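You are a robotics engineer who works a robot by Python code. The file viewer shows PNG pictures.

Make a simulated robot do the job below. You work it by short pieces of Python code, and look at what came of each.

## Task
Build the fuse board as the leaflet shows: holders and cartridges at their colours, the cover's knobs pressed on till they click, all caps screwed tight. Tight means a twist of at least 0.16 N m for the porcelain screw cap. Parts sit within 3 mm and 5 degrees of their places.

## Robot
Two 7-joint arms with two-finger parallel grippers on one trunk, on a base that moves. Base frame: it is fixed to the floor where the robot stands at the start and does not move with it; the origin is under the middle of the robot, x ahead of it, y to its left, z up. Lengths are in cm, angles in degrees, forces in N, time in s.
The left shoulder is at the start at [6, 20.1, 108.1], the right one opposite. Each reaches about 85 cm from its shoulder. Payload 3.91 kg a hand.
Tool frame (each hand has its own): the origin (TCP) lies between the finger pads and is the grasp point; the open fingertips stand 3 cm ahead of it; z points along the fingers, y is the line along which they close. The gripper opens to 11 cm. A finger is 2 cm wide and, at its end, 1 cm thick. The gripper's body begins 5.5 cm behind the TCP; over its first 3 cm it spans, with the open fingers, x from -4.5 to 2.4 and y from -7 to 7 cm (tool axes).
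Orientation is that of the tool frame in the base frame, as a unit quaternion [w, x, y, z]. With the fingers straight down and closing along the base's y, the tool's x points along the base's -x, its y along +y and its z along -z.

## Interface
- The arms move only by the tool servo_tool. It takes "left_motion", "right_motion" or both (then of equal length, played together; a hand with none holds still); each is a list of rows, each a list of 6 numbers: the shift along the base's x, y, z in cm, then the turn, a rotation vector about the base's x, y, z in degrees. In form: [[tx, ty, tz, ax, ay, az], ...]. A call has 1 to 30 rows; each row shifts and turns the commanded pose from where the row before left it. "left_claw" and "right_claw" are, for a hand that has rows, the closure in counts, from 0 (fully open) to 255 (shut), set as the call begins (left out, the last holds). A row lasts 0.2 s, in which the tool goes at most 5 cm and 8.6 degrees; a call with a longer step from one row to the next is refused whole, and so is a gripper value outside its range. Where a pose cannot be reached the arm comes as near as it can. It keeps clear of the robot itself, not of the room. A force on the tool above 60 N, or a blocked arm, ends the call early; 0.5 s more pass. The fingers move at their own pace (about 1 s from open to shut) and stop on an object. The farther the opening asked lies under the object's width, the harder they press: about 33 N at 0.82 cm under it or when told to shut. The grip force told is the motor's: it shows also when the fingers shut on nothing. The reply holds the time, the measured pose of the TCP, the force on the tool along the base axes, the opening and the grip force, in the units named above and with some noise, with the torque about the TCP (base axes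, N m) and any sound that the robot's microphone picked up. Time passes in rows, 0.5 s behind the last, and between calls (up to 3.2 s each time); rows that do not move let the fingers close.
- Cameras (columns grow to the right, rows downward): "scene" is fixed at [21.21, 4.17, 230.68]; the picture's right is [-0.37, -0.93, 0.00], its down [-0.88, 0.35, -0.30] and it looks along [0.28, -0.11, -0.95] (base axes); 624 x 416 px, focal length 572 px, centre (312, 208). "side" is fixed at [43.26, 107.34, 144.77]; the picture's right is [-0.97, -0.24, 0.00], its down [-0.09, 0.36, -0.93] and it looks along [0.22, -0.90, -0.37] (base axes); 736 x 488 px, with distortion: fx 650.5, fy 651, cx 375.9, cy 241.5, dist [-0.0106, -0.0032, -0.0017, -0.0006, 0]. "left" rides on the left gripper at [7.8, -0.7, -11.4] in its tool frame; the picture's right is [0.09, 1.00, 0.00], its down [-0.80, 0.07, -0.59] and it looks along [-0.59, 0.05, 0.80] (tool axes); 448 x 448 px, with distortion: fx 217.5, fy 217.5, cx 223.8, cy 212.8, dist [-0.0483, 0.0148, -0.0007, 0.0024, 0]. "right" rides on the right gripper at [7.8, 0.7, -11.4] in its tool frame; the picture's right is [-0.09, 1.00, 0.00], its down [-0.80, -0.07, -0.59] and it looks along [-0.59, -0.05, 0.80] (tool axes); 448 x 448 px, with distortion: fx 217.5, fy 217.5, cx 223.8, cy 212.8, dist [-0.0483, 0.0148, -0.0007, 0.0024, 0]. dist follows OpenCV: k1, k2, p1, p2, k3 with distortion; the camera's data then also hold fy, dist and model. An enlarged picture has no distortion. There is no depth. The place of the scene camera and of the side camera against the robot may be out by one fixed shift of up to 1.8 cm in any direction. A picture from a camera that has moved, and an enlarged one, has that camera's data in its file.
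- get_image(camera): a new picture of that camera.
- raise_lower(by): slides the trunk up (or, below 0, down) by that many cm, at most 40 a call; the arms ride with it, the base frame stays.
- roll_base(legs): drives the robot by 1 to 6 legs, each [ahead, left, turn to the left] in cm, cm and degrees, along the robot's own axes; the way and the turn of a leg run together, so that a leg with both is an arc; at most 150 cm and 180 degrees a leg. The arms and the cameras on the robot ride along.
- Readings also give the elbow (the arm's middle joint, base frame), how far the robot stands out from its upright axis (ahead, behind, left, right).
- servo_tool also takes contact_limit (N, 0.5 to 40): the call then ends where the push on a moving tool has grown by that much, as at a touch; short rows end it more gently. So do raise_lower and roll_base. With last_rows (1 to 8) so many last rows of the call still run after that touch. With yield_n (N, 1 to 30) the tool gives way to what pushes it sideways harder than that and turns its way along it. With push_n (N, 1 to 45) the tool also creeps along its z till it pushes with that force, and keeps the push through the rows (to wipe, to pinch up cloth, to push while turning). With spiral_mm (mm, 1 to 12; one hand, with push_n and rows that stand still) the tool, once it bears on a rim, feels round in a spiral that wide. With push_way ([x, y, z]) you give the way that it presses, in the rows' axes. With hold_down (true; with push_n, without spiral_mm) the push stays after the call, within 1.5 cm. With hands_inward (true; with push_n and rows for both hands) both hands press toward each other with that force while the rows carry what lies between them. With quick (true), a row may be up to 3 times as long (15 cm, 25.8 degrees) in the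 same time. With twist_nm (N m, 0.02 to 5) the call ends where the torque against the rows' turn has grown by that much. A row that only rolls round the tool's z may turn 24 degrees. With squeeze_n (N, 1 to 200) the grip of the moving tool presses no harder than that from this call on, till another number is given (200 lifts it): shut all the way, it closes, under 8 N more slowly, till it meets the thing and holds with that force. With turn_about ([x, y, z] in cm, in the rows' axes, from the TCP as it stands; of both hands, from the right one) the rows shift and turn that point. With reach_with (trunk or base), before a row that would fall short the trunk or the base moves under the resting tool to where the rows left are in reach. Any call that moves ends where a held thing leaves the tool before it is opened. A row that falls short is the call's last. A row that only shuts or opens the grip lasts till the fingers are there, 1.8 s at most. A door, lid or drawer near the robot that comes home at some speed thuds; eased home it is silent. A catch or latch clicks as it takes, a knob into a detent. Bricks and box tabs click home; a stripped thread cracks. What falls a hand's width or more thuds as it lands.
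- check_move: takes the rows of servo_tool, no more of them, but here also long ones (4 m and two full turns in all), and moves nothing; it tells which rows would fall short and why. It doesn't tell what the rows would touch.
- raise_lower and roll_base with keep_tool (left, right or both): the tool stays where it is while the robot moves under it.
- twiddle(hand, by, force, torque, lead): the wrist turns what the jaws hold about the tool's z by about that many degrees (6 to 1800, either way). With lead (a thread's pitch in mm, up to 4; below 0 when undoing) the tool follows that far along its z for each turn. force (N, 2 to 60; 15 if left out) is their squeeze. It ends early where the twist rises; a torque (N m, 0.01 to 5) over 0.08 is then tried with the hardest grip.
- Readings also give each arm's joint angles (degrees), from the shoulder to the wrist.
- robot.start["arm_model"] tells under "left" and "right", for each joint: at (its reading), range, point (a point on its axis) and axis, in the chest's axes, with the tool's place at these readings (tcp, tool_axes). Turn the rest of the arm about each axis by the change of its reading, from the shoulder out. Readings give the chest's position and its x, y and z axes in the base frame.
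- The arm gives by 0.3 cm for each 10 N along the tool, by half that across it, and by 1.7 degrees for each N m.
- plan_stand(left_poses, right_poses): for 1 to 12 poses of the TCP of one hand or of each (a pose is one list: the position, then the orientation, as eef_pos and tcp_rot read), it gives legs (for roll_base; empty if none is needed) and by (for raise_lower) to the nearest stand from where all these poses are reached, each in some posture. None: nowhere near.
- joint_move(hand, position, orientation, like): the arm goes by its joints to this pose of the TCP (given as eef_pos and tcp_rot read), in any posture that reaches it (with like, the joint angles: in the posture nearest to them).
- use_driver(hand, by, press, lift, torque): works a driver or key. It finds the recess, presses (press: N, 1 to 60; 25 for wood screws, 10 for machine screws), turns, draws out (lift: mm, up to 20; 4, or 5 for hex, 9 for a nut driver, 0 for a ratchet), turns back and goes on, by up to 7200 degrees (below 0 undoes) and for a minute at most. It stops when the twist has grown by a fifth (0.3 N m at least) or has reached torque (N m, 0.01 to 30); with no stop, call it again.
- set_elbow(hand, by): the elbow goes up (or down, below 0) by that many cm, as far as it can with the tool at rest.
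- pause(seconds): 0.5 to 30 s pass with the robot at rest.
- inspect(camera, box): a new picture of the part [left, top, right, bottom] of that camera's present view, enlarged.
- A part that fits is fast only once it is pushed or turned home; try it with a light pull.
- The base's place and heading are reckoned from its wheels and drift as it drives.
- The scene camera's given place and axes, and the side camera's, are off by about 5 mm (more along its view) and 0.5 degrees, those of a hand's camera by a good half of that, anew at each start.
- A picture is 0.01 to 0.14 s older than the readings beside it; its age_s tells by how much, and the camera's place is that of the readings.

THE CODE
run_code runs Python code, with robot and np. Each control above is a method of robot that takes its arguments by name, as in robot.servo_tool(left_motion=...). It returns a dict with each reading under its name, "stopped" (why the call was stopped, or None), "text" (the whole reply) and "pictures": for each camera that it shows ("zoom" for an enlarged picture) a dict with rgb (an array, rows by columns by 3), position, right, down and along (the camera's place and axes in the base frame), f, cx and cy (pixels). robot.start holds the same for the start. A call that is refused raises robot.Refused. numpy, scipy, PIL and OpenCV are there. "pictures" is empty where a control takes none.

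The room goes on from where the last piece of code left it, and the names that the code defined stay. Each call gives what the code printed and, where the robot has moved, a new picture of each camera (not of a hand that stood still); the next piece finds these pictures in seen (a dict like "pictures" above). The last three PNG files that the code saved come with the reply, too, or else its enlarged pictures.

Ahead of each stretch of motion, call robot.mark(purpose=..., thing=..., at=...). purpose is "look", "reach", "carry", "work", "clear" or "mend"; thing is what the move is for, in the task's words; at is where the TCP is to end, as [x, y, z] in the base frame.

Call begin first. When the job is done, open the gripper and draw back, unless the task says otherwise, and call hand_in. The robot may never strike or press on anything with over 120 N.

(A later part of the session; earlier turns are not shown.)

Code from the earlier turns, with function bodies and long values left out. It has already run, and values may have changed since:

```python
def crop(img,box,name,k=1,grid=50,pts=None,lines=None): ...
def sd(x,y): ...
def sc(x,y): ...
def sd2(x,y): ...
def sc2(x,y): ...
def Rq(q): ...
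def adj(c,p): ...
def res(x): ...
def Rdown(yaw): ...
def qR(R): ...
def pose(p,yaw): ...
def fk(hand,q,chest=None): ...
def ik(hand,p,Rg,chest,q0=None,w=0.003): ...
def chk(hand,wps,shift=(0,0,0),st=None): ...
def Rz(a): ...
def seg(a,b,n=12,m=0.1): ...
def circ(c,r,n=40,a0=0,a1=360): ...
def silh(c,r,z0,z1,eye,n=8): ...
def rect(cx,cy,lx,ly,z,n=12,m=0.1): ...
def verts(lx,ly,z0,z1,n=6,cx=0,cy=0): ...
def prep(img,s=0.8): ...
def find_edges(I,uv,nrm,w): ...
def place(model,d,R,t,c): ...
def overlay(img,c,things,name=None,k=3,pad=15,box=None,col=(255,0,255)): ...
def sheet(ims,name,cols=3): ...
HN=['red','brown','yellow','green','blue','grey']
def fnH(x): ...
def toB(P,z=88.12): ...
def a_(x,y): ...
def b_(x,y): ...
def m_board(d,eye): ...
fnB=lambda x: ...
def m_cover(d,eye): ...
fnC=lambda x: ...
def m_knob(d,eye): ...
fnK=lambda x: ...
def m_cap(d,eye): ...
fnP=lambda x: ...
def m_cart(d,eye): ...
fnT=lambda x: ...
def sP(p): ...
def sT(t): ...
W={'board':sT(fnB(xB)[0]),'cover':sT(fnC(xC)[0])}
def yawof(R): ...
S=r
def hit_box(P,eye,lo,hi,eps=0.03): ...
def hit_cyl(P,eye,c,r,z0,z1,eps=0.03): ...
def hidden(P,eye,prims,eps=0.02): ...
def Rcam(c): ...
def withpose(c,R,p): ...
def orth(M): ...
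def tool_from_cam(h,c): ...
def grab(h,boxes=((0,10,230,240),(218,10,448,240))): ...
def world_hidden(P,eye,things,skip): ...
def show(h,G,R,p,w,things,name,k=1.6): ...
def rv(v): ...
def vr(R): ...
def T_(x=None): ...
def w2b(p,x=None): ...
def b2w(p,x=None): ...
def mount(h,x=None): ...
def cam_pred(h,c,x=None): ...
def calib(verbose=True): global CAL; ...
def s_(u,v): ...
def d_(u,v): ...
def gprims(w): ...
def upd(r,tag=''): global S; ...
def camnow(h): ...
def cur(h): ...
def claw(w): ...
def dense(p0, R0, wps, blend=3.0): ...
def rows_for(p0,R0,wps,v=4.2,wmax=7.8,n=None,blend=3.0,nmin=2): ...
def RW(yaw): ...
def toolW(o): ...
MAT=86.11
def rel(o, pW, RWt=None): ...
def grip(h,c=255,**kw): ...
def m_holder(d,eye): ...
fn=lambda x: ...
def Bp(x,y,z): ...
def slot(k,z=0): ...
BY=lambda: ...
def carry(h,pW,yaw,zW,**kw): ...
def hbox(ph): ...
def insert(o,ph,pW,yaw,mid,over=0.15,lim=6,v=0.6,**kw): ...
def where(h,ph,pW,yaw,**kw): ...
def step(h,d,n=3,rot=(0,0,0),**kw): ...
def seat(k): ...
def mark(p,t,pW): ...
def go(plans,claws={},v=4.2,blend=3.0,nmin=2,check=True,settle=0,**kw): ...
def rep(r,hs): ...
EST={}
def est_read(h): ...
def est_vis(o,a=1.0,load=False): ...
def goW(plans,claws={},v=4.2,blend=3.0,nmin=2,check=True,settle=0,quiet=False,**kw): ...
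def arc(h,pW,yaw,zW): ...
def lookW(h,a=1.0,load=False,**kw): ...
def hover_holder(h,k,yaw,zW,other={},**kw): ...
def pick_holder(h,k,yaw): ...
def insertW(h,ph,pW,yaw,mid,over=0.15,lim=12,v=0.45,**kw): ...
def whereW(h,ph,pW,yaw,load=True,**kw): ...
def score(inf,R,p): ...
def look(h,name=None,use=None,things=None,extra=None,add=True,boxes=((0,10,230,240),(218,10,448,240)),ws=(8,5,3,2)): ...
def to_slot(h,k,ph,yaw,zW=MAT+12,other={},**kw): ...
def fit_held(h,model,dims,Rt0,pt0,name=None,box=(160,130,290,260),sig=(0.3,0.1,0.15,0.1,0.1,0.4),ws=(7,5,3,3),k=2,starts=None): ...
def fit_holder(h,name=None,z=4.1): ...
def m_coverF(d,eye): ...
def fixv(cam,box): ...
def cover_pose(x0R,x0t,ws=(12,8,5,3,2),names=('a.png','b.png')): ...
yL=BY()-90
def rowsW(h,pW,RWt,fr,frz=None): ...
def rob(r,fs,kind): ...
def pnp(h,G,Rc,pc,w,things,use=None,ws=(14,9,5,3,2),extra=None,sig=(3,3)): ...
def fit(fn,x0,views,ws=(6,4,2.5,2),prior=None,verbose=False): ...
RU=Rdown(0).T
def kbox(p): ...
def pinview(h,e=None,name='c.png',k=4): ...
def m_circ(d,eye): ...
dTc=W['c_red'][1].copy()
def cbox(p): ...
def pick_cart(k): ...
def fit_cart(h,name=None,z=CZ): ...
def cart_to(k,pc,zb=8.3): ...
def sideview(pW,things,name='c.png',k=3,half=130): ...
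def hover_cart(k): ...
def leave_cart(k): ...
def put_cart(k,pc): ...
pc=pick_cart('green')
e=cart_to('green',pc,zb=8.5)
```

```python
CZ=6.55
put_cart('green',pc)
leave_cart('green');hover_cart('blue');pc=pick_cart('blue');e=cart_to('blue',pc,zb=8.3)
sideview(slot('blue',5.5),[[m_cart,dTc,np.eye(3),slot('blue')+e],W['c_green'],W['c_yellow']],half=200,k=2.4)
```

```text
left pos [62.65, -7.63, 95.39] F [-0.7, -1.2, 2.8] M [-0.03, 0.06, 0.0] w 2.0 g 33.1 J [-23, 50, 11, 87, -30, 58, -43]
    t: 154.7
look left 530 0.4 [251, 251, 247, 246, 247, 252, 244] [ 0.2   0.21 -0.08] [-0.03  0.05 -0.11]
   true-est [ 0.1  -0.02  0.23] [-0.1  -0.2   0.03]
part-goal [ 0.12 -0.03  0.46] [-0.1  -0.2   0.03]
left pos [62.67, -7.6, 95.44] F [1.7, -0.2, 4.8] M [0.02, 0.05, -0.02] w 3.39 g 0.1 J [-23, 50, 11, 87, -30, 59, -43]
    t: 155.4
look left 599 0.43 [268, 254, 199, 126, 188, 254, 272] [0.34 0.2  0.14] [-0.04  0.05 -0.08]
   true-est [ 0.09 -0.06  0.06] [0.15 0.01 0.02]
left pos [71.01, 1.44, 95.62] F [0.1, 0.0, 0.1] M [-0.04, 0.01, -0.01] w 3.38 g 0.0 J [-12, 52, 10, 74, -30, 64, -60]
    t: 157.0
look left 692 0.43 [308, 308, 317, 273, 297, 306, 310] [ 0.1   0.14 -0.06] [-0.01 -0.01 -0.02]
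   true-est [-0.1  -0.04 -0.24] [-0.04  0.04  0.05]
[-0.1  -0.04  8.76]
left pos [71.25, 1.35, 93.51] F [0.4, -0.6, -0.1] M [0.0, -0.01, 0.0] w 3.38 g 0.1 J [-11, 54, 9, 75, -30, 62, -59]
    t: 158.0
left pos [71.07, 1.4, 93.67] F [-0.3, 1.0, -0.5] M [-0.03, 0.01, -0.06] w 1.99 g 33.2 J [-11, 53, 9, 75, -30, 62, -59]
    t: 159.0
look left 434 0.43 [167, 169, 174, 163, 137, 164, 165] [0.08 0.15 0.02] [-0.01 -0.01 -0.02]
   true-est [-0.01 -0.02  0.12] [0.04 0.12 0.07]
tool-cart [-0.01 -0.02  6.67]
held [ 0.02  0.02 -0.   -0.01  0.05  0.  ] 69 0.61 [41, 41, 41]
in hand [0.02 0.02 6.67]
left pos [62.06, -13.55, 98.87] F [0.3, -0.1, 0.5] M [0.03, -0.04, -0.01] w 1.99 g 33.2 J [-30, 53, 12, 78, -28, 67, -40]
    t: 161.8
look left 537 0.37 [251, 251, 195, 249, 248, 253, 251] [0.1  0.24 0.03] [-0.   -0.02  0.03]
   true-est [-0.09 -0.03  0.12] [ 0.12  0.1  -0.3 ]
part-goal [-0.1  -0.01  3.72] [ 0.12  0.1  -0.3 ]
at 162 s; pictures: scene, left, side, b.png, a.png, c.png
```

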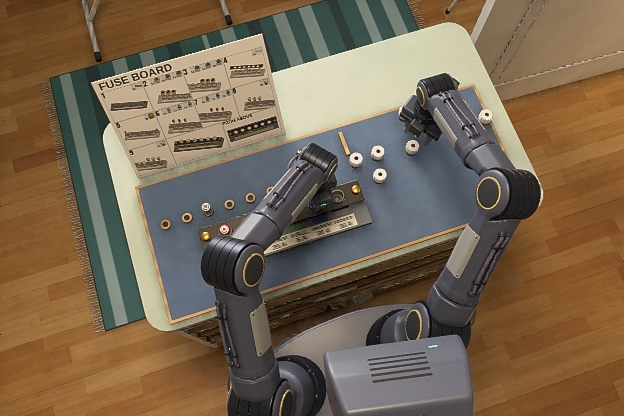

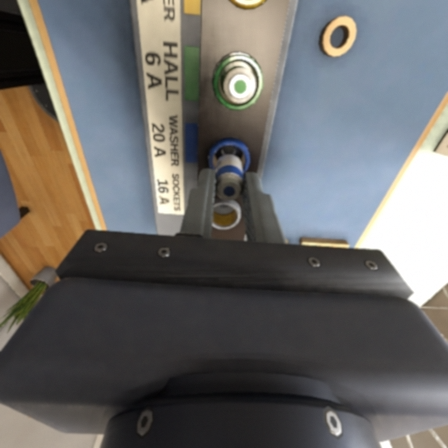

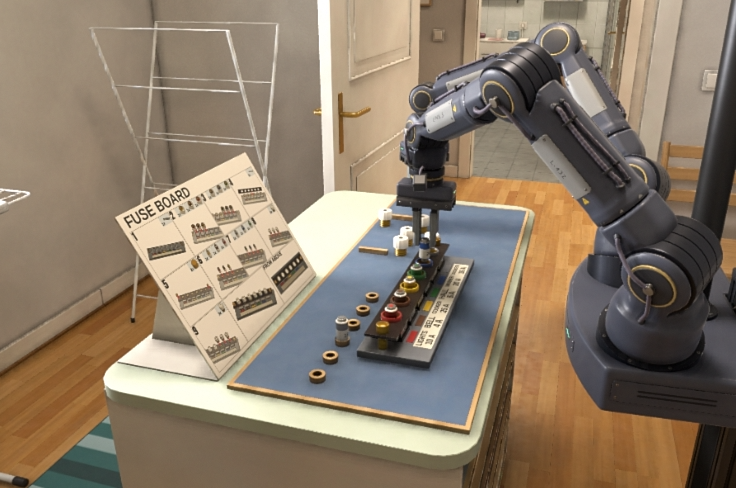

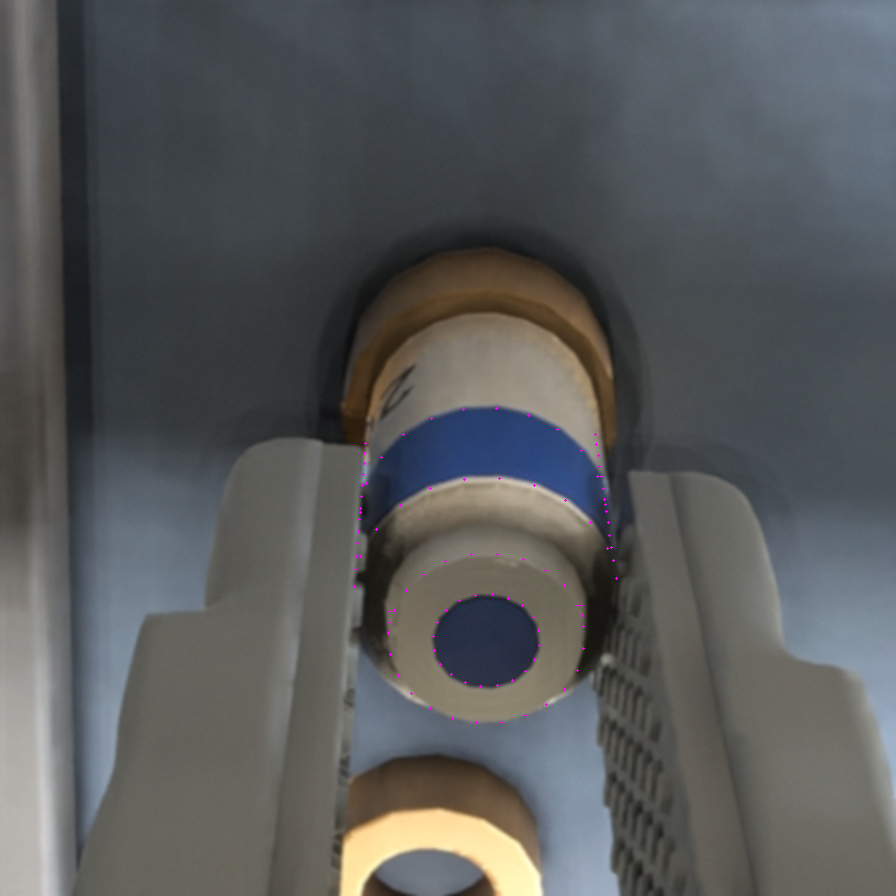

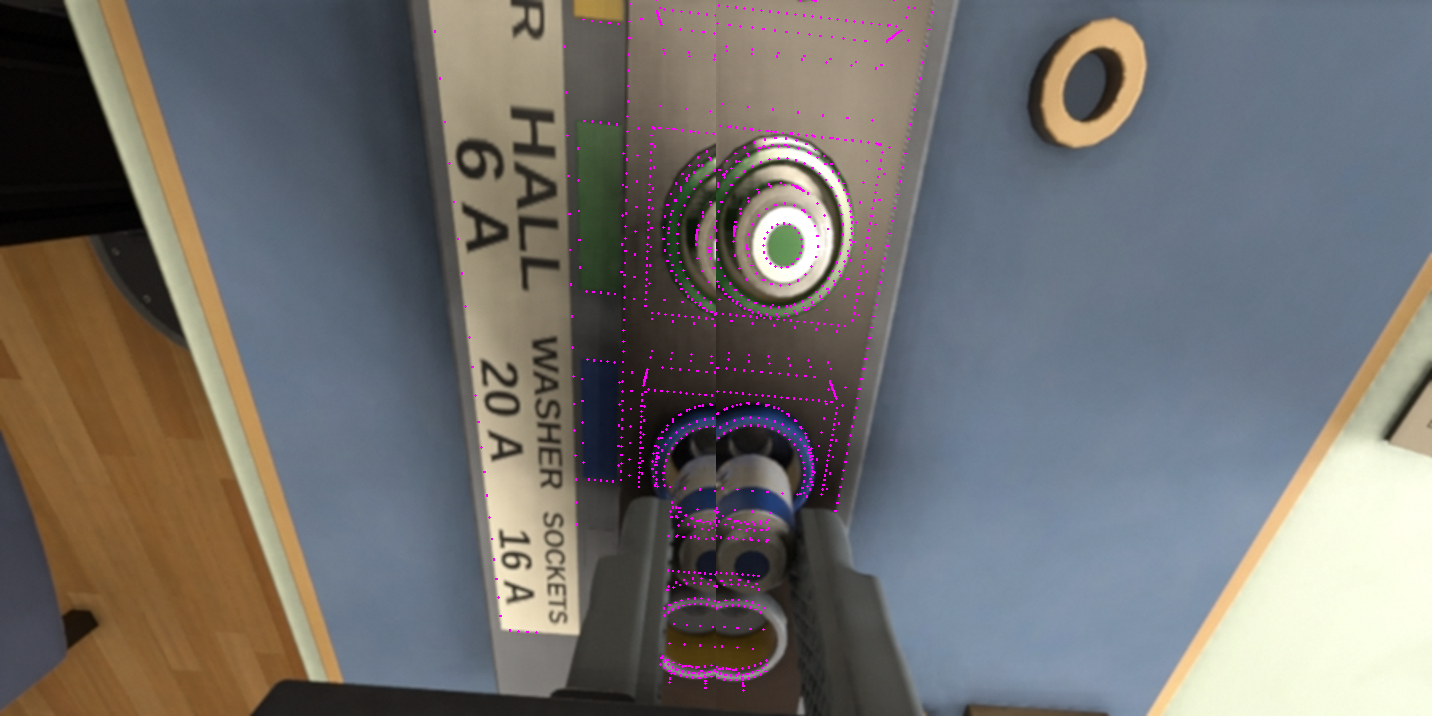

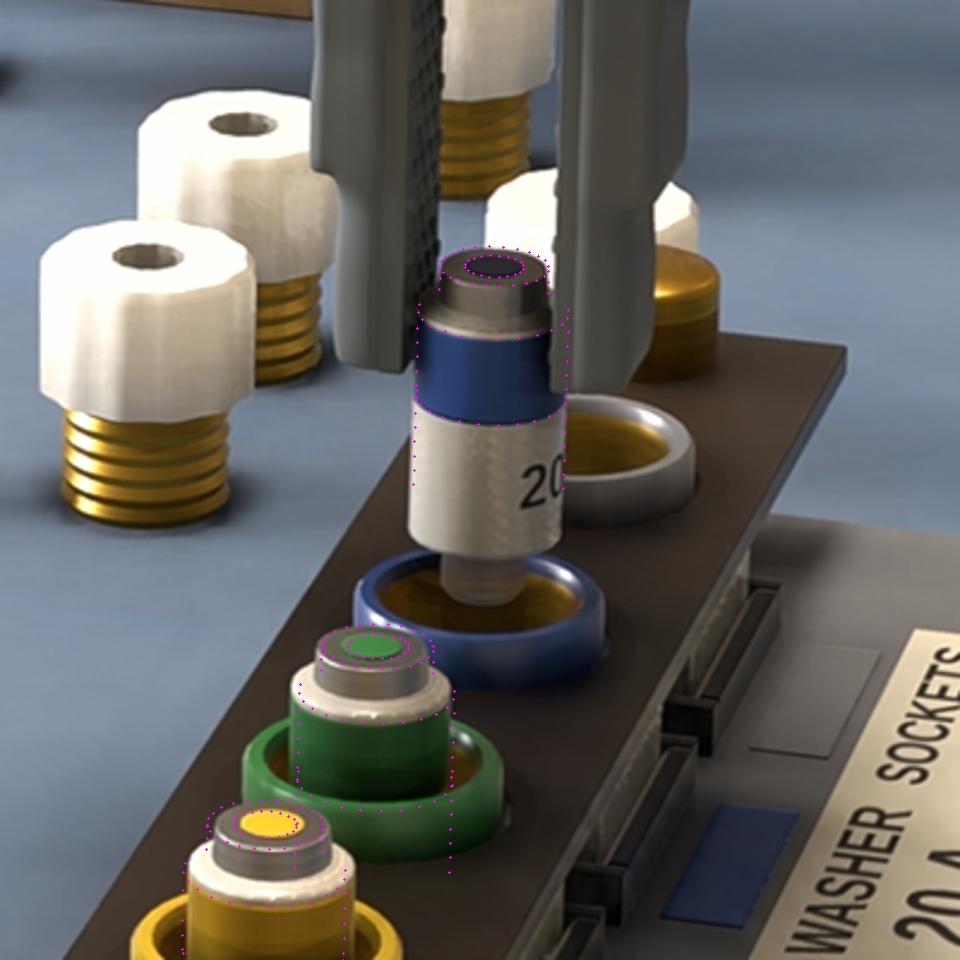

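```python
put_cart('blue',pc)
leave_cart('blue');hover_cart('grey');pc=pick_cart('grey');e=cart_to('grey',pc,zb=8.5)
sideview(slot('grey',5.5),[[m_cart,dTc,np.eye(3),slot('grey')+e],W['c_green'],W['c_blue']],half=200,k=2.4)
```

```text
left pos [62.15, -13.48, 95.56] F [-0.3, 0.5, 4.4] M [0.0, 0.07, -0.02] w 1.99 g 33.5 J [-29, 55, 11, 79, -29, 62, -39]
    t: 163.6
look left 453 0.34 [214, 215, 216, 119, 210, 209, 214] [0.21 0.17 0.04] [-0.01 -0.02 -0.  ]
   true-est [0.05 0.07 0.05] [-0.02 -0.1   0.1 ]
part-goal [0.07 0.07 0.28] [-0.02 -0.1   0.1 ]
left pos [62.32, -13.5, 95.56] F [-0.8, -0.8, 0.3] M [-0.04, -0.05, 0.02] w 3.41 g 0.0 J [-29, 55, 11, 79, -29, 62, -40]
    t: 164.8
look left 538 0.37 [246, 242, 161, 236, 154, 248, 237] [0.1  0.31 0.01] [ 0.01 -0.03  0.01]
   true-est [0.05 0.11 0.25] [-0.13 -0.06  0.1 ]
left pos [71.88, 12.9, 95.67] F [-0.1, 0.4, -0.8] M [0.0, 0.04, 0.01] w 3.41 g 0.1 J [0, 45, 9, 78, -30, 63, -72]
    t: 167.2
look left 461 0.33 [227, 227, 236, 223, 223, 228, 229] [0.19 0.28 0.07] [-0.   -0.02 -0.03]
   true-est [ 0.05 -0.06 -0.17] [-0.12 -0.07  0.07]
[ 0.05 -0.06  8.83]
left pos [71.77, 13.05, 93.2] F [-0.3, 0.1, 0.4] M [0.0, 0.02, -0.01] w 3.41 g 0.0 J [0, 47, 8, 79, -30, 60, -72]
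    t: 168.2
left pos [71.68, 13.05, 93.4] F [0.9, 0.1, 0.1] M [0.01, 0.03, 0.01] w 1.98 g 33.1 J [0, 47, 8, 78, -30, 60, -72]
    t: 169.0
look left 246 0.28 [121, 121, 128, 118, 121, 121, 125] [0.16 0.23 0.02] [ 0.   -0.01 -0.  ]
   true-est [-0.03  0.07 -0.1 ] [ 0.07  0.11 -0.31]
tool-cart [-0.03  0.07  6.45]
held [-0.01  0.02 -0.   -0.    0.06 -0.  ] 67 0.57 [40, 40, 40]
in hand [-0.01  0.02  6.45]
left pos [61.69, -19.42, 98.51] F [0.3, 0.0, 0.2] M [-0.02, 0.01, -0.03] w 1.98 g 33.4 J [-36, 60, 12, 68, -27, 70, -37]
    t: 172.9
look left 521 0.37 [253, 252, 256, 148, 252, 217, 244] [ 0.06  0.22 -0.03] [ 0.02 -0.02  0.01]
   true-est [-0.09 -0.13 -0.06] [ 0.3  -0.31  0.2 ]
part-goal [-0.06 -0.1   3.54] [ 0.3  -0.31  0.2 ]
at 173 s; pictures: scene, left, side, b.png, a.png, c.png
```

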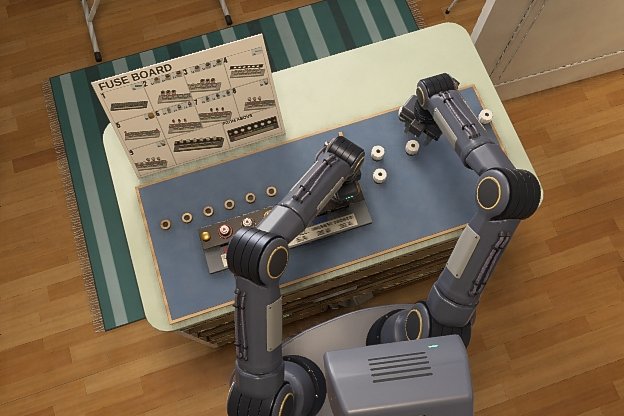

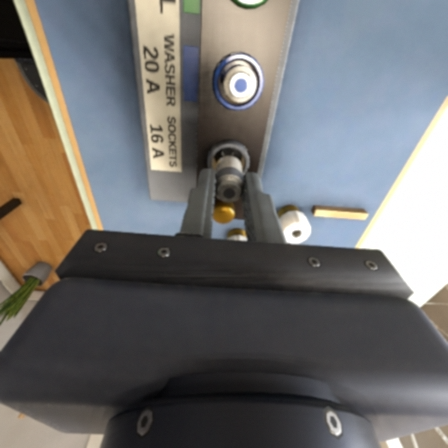

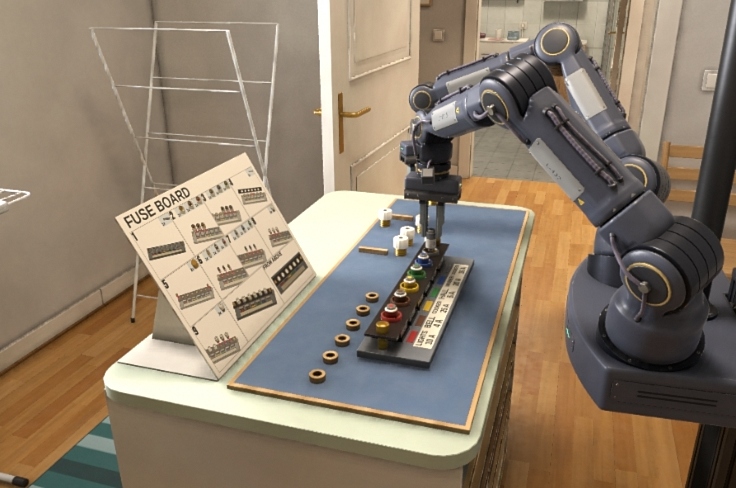

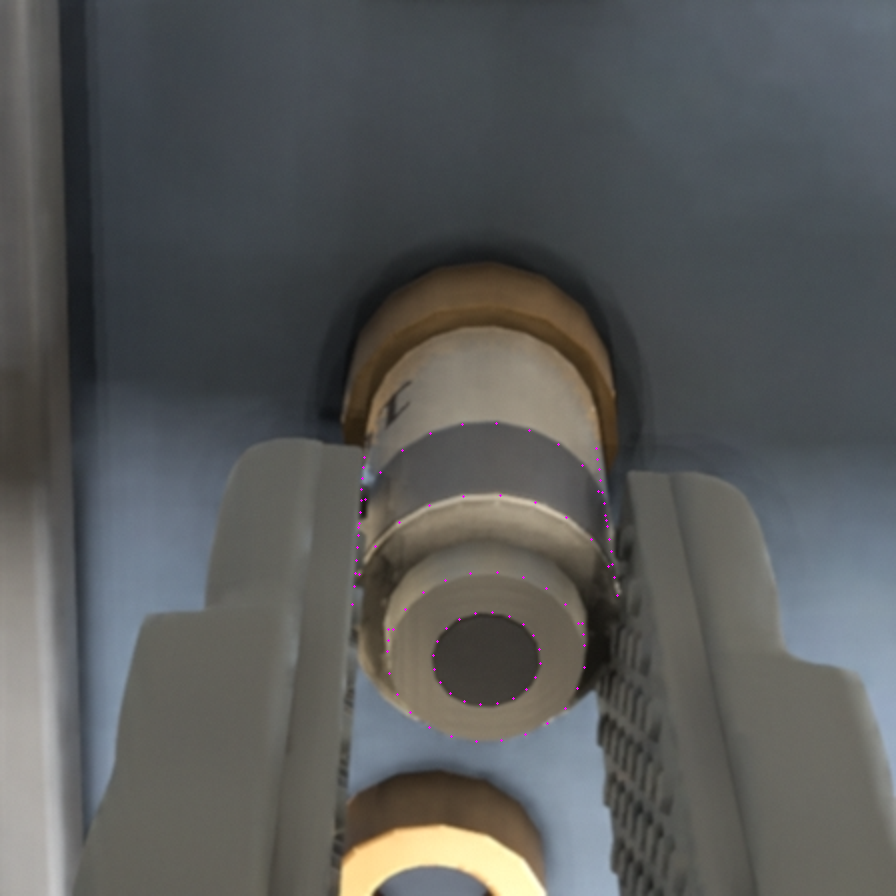

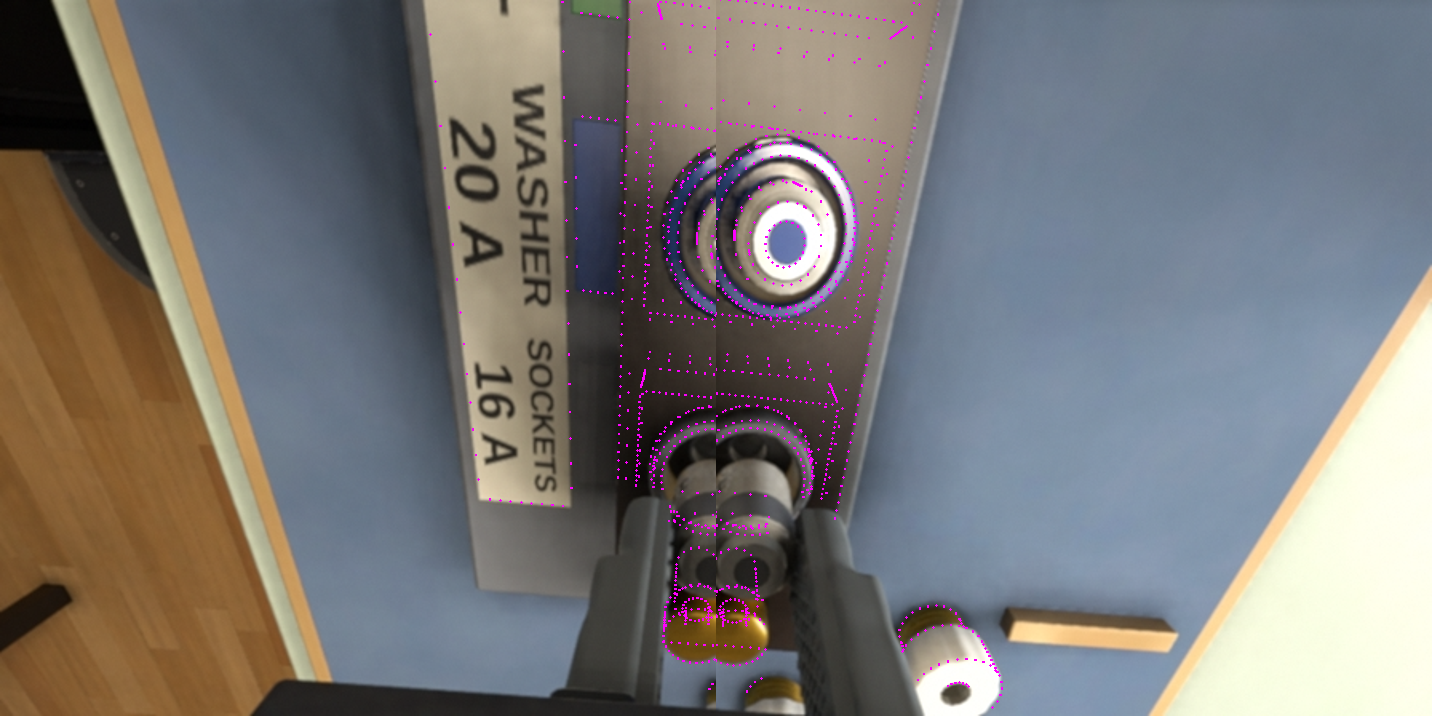

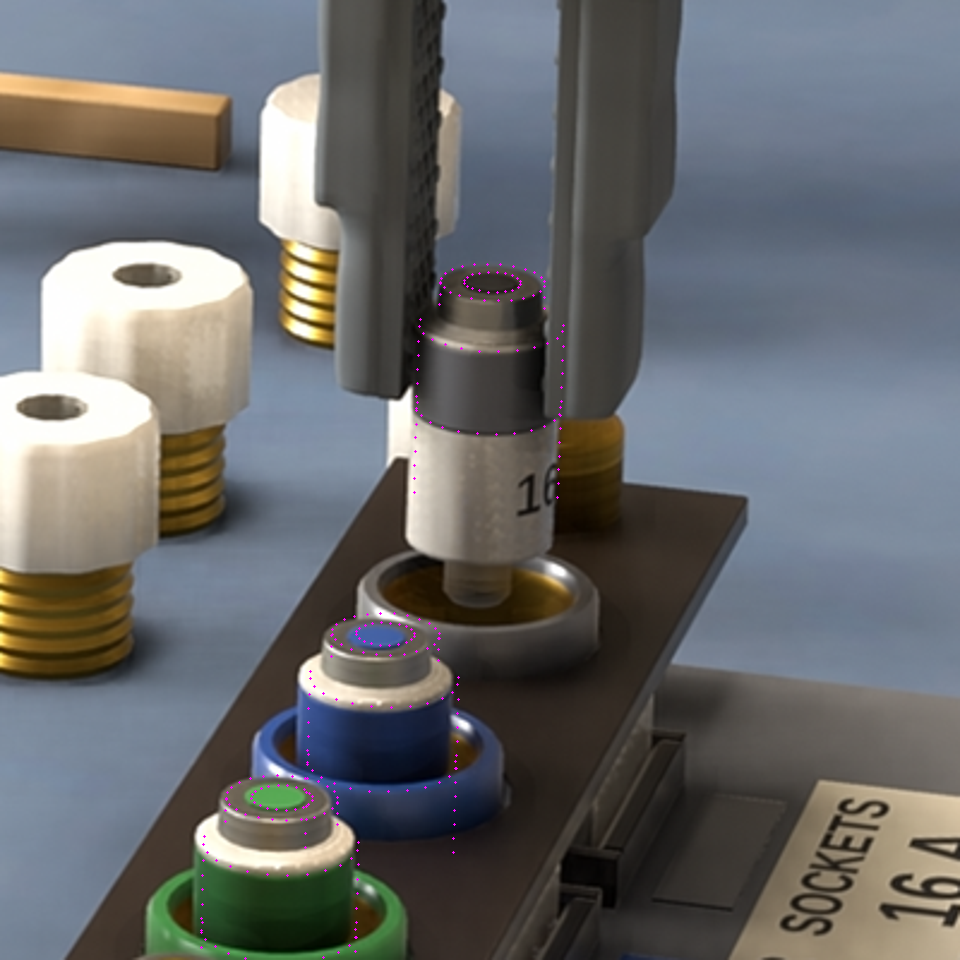

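```python
put_cart('grey',pc)
leave_cart('grey')
oR=lookW('right')
dP=W['cap4'][1].copy();PZ=5.4
mark('reach','screw cap',W['cap4'][3]+[0,0,PZ])
goW({'left':arc('left',[68,38,105],yL,105),'right':[(W['cap4'][3]+[0,0,8.3],Rdown(120))]},blend=4,settle=1)
oR=lookW('right',name='a.png');print((toolW(oR)[0]-W['cap4'][3]).round(2))
A,cA=fixv('scene',[185,165,385,265]);B,cB=fixv('side',[345,215,475,365])
xs=[]
for k in HN:
    t0=slot(k,0.4)
    x,inf=fit(lambda x:[(m_cart,dTc,np.eye(3),t0+x)],np.zeros(3)+1e-4,[(prep(A),cA,lambda uv,P:P[:,2]>t0[2]+4.2),(prep(B),cB,lambda uv,P:P[:,2]>t0[2]+4.2)],ws=(4,3,2),prior=lambda x:x/0.5)
    print(k,x.round(2),inf['n']);W['c_'+k][3]=t0+x
overlay(A,cA,[W['c_'+k] for k in HN]+[W['knobL'],W['knobR']],'b.png',k=1.2,box=[0,0,A.shape[1],A.shape[0]])
```

```text
left pos [61.75, -19.53, 95.4] F [-0.7, 0.5, 2.5] M [0.07, 0.01, 0.02] w 1.98 g 33.7 J [-35, 62, 12, 70, -28, 66, -37]
    t: 174.7
look left 419 0.4 [134, 105, 197, 120, 187, 110, 189] [ 0.09  0.03 -0.05] [ 0.02 -0.03 -0.  ]
   true-est [-0.03  0.01  0.2 ] [-0.16  0.04  0.13]
part-goal [-0.03 -0.    0.43] [-0.16  0.04  0.13]
left pos [61.75, -19.54, 95.39] F [-1.3, -0.3, 4.8] M [0.0, 0.01, 0.01] w 3.37 g 0.0 J [-35, 62, 12, 70, -28, 66, -37]
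    t: 175.5
look left 515 0.39 [227, 227, 232, 128, 228, 136, 229] [ 0.09  0.03 -0.03] [ 0.03 -0.04 -0.01]
   true-est [-0.02 -0.01  0.09] [ 0.04 -0.01 -0.02]
look right 247 0.28 [156, 156, 158, 155, 156, 155, 158] [ 0.11 -0.09  0.  ] [-0.01 -0.01  0.02]
   true-est [ 0.03 -0.09 -0.04] [ 0.32 -0.16  0.04]
left pos [67.36, 37.89, 105.75] F [-0.7, 0.6, 0.0] M [-0.01, -0.01, -0.01] w 3.39 g 0.0 J [21, 31, 5, 67, -22, 77, -107]
right pos [67.72, -43.65, 95.17] F [0.2, -0.8, -0.6] M [0.02, 0.01, 0.0] w 4.76 g 0.0 J [24, 37, 10, 79, -30, 62, -123]
    t: 180.2
look right 188 0.32 [114, 114, 114, 114, 114, 113, 114] [ 0.06 -0.01 -0.06] [-0.   -0.01  0.01]
   true-est [-0.01  0.06 -0.05] [-0.11  0.2   0.11]
[-0.01  0.06  8.25]
red [ 0.03 -0.01 -0.05] 129
brown [ 0.05  0.01 -0.05] 130
yellow [-0.08 -0.08 -0.01] 129
green [ 0.1  -0.06 -0.03] 130
blue [ 0.12  0.07 -0.03] 131
grey [ 0.08 -0.   -0.01] 133
at 180 s; pictures: scene, right, left, side, a.png, b.png
```

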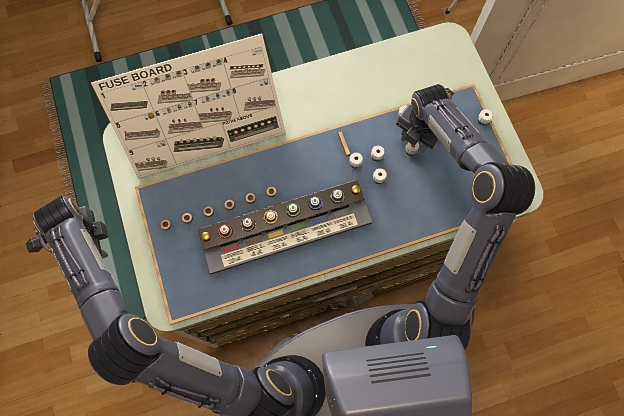

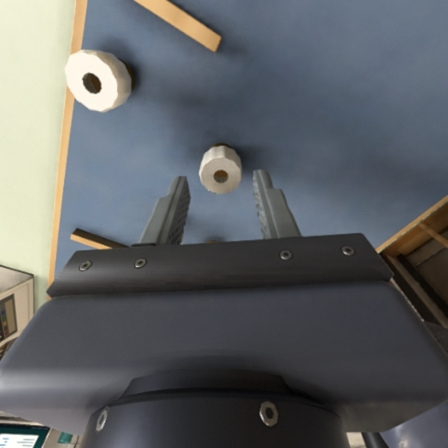

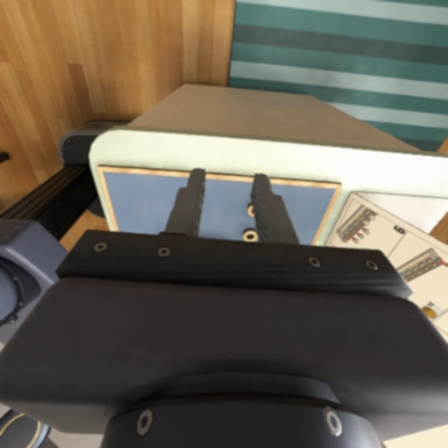

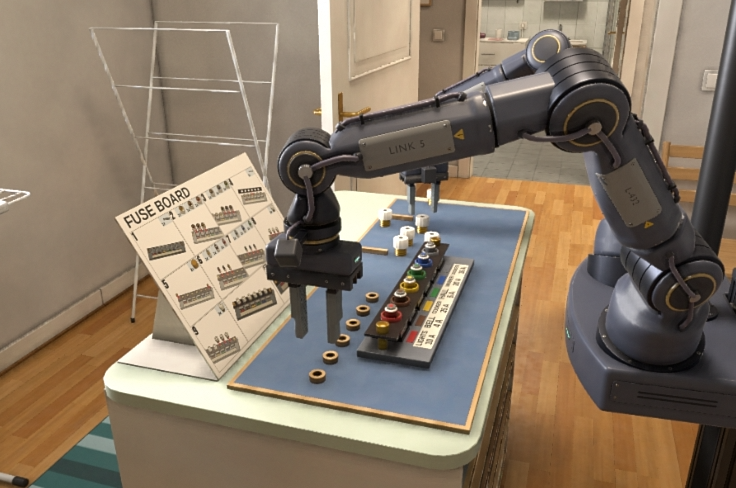

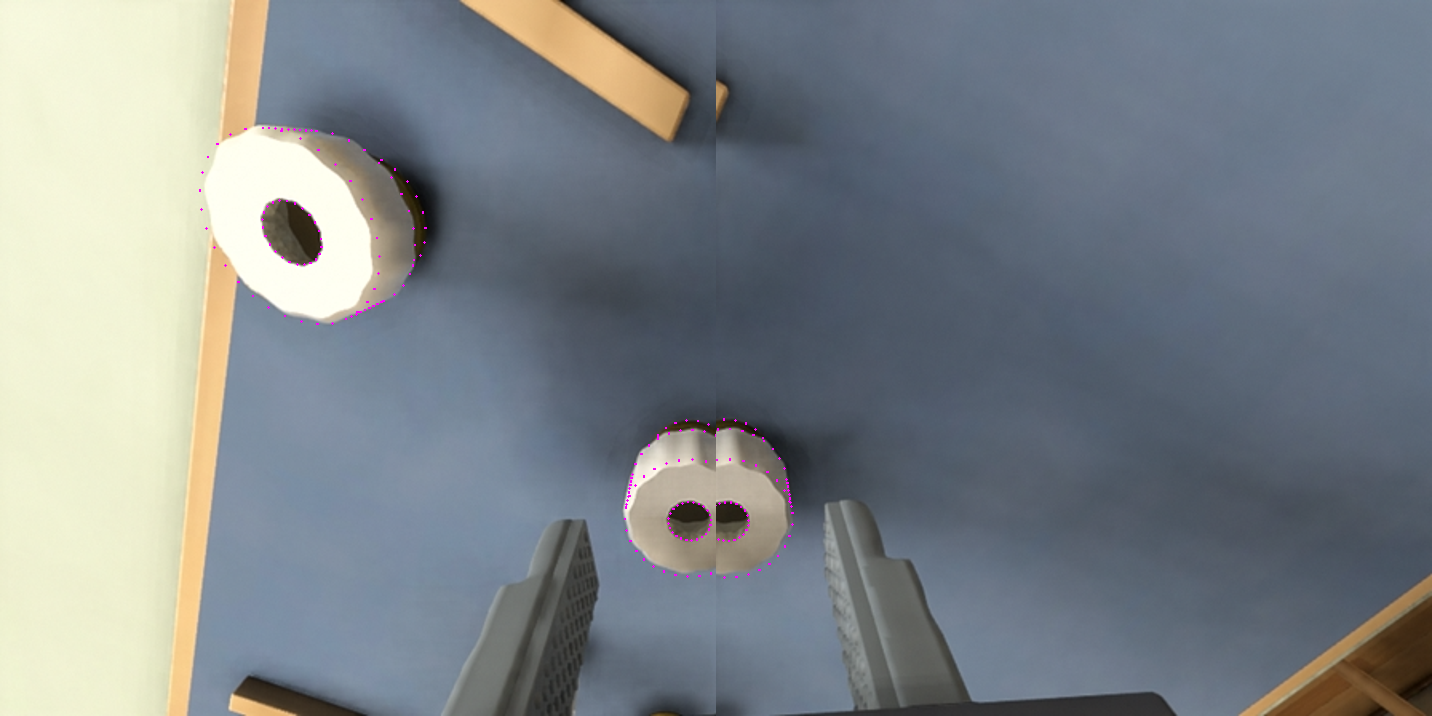

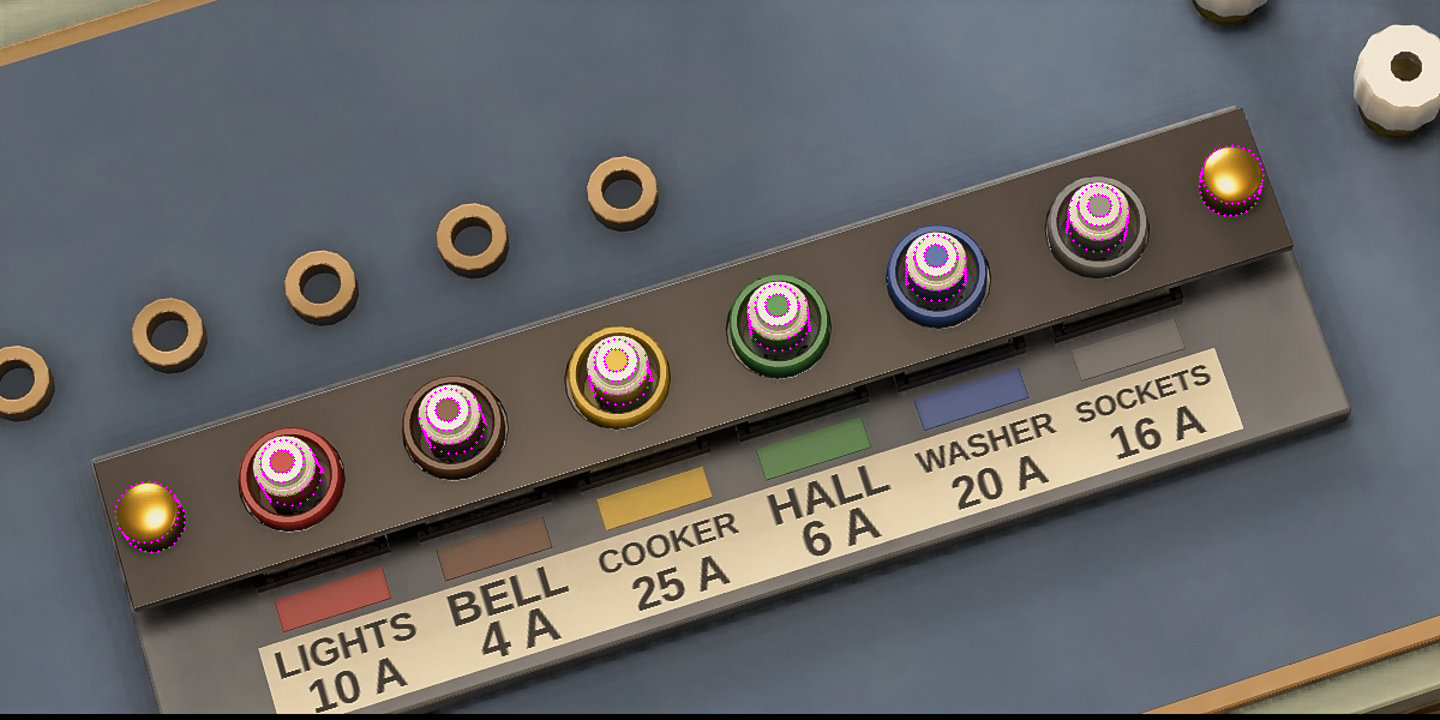

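```python
def m_capH(d,eye):
    R,H,h,r,ri=d
    E=np.vstack([silh([0,0],R-0.03,h,H,eye),circ([0,0,H],R-0.07,32),circ([0,0,H],ri,64),circ([0,0,0],r,24)])
    return E,[('c',[0,0],R-0.07,h,H),('c',[0,0],r,0,h+0.1)]
def fit_cap(name=None,z=PZ,sz=0.01):
    R_,p_=fit_held('right',m_capH,dP,RU,np.array([0,0,z]),name,box=(165,120,285,240),sig=(0.3,0.1,sz,0.1,0.1,0.1),ws=(10,6,4,3),starts=[(0,0),(.12,0),(-.12,0)]);print('in hand',p_.round(2));return p_
def pbox(p): return [('c',[p[0],0],1.9,p[2]-4.3,p[2]+0.1)]
def pick_cap(k,yaw):
    t=W[k][3]
    goW({'right':[(t+[0,0,PZ],Rdown(yaw))]},v=1.5)
    o=lookW('right');d=toolW(o)[0]-t;print('tool-cap',d.round(2))
    grip('right');W.pop(k)
    assert 3.1<S['right_grip_width']<3.5
    return fit_cap('b.png',d[2])
def cap_to(k,pp,yaw,zb=9.3):
    mark('carry','screw cap',slot(k,3.5+pp[2]))
    goW({'right':arc('right',slot(k,6.0)-Rdown(yaw)@pp,yaw,MAT+zb+pp[2])},v=4.0,blend=1.5,settle=2)
    return whereW('right',pp,slot(k),yaw,load=False,extra=pbox(pp),name='a.png')
pp=pick_cap('cap4',120)
yC=BY()+180
e=cap_to('red',pp,yC)
print([l for l in S['text'].split('\n') if 'allow' in l])
sideview(slot('red',7),[[m_cap,dP,np.eye(3),slot('red')+e],W['c_red']],half=150,k=3)
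```

```text
right pos [67.68, -43.75, 92.35] F [0.4, -0.3, 0.8] M [-0.01, -0.01, -0.05] w 4.76 g 0.0 J [25, 40, 10, 80, -30, 58, -122]
    t: 181.5
look right 180 0.37 [93, 93, 93, 94, 93, 94, 93] [ 0.16 -0.11  0.01] [-0.   -0.01  0.01]
   true-est [ 0.03 -0.    0.1 ] [-0.29  0.15  0.11]
tool-cap [ 0.03 -0.    5.5 ]
right pos [67.68, -43.71, 92.34] F [0.0, 0.4, 0.4] M [-0.02, -0.02, 0.02] w 3.41 g 33.1 J [25, 40, 10, 80, -30, 58, -123]
    t: 182.7
held [-0.07 -0.04 -0.   -0.04 -0.04 -0.  ] 92 0.75 [43, 43, 43]
in hand [-0.07 -0.04  5.5 ]
right pos [63.7, 10.57, 99.93] F [-0.7, -0.3, -0.6] M [-0.01, 0.0, 0.03] w 3.41 g 33.3 J [-30, 64, 26, 60, -38, 78, -117]
    t: 187.7
look right 987 0.41 [499, 499, 507, 494, 497, 499, 502] [0.22 0.01 0.07] [ 0.06 -0.04  0.06]
   true-est [ 0.07  0.12 -0.01] [0.7  0.31 0.07]
part-goal [0.04 0.19 5.99] [0.7  0.31 0.07]
["right joints allow a turn about the tool's z of: [330.0, -60.0]"]
at 188 s; pictures: scene, right, side, b.png, a.png, c.png
```

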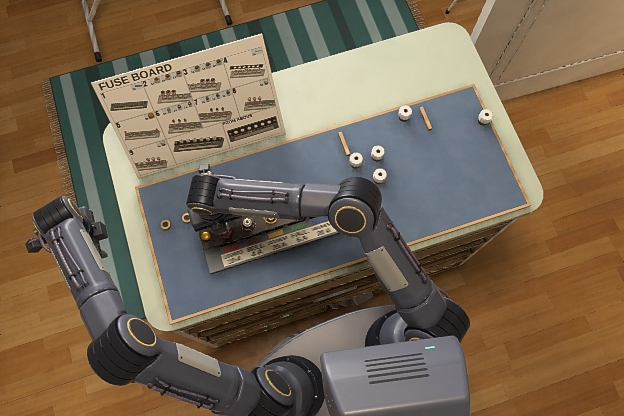

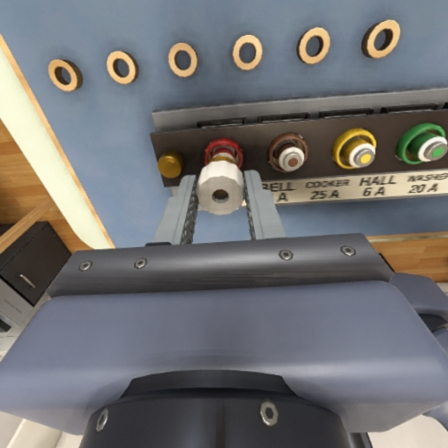

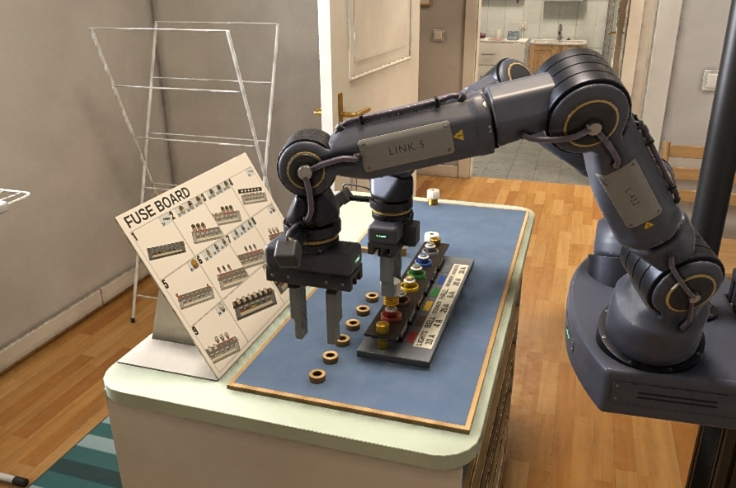

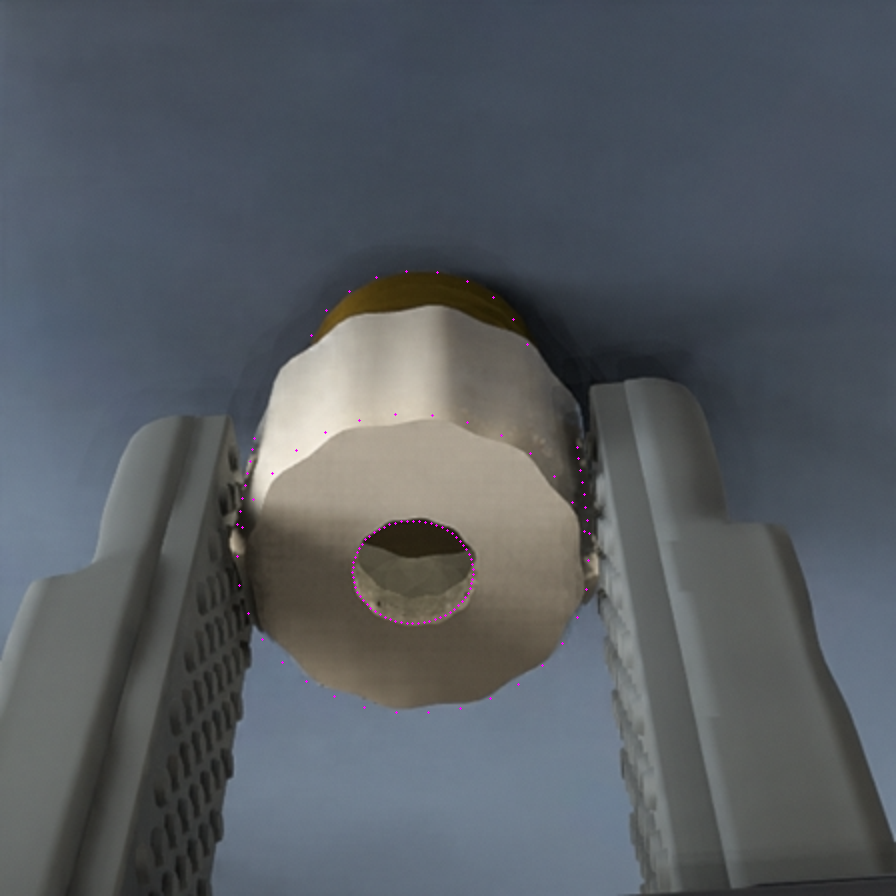

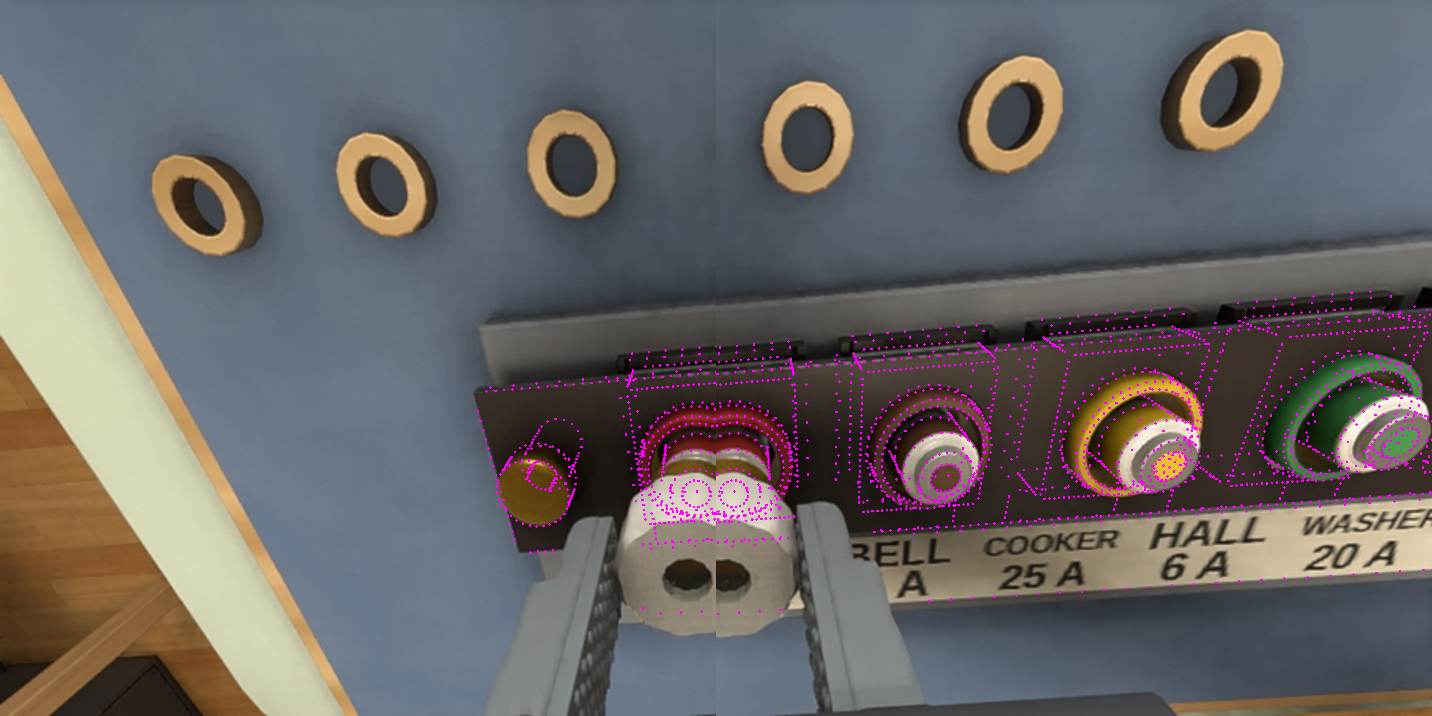

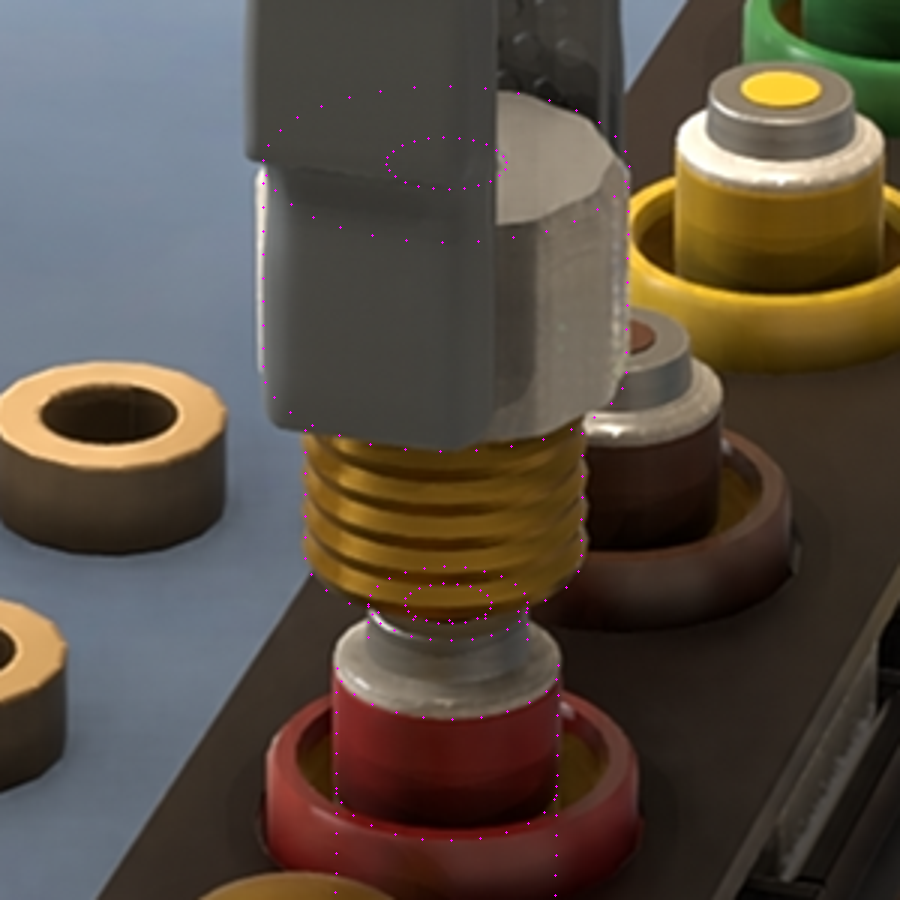

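```python
def m_collar(d,eye):
    R,ri,H=d
    return np.vstack([circ([0,0,H],R,32),circ([0,0,H],ri,24),circ([0,0,0],R,24)]),[('c',[0,0],R,0,H)]
p0,R0=EST['right'];EST['right']=(p0-[0,0.02,0],rv(-0.25*vr(R0@Rdown(yC).T))@R0)
r=insertW('right',pp,slot('red',1.9),yC,3.55,over=0.1,lim=5,v=0.45)
e=whereW('right',pp,slot('red'),yC,extra=pbox(pp),name='a.png')
sideview(slot('red',5),[[m_cap,dP,np.eye(3),slot('red')+e]],half=150,k=3)
```

```text
right pos [63.58, 10.5, 96.79] F [2.0, 1.3, 0.1] M [0.11, -0.02, 0.0] w 3.39 g 32.7 J [-29, 66, 25, 63, -39, 73, -116]
    t: 190.2 ; stopped in row 10 (right hand): the force on the tool changed by as much as was asked; the commanded pose now lies on the row's line, as far along as the tool got
look right 810 0.41 [382, 384, 385, 369, 387, 384, 391] [ 0.19 -0.06  0.04] [ 0.05 -0.04  0.02]
   true-est [ 0.11 -0.04 -0.01] [ 0.05 -0.04  0.02]
part-goal [-0.09 -0.02  2.74] [ 0.11 -0.4   0.13]
at 190 s; pictures: scene, right, side, a.png, c.png
```

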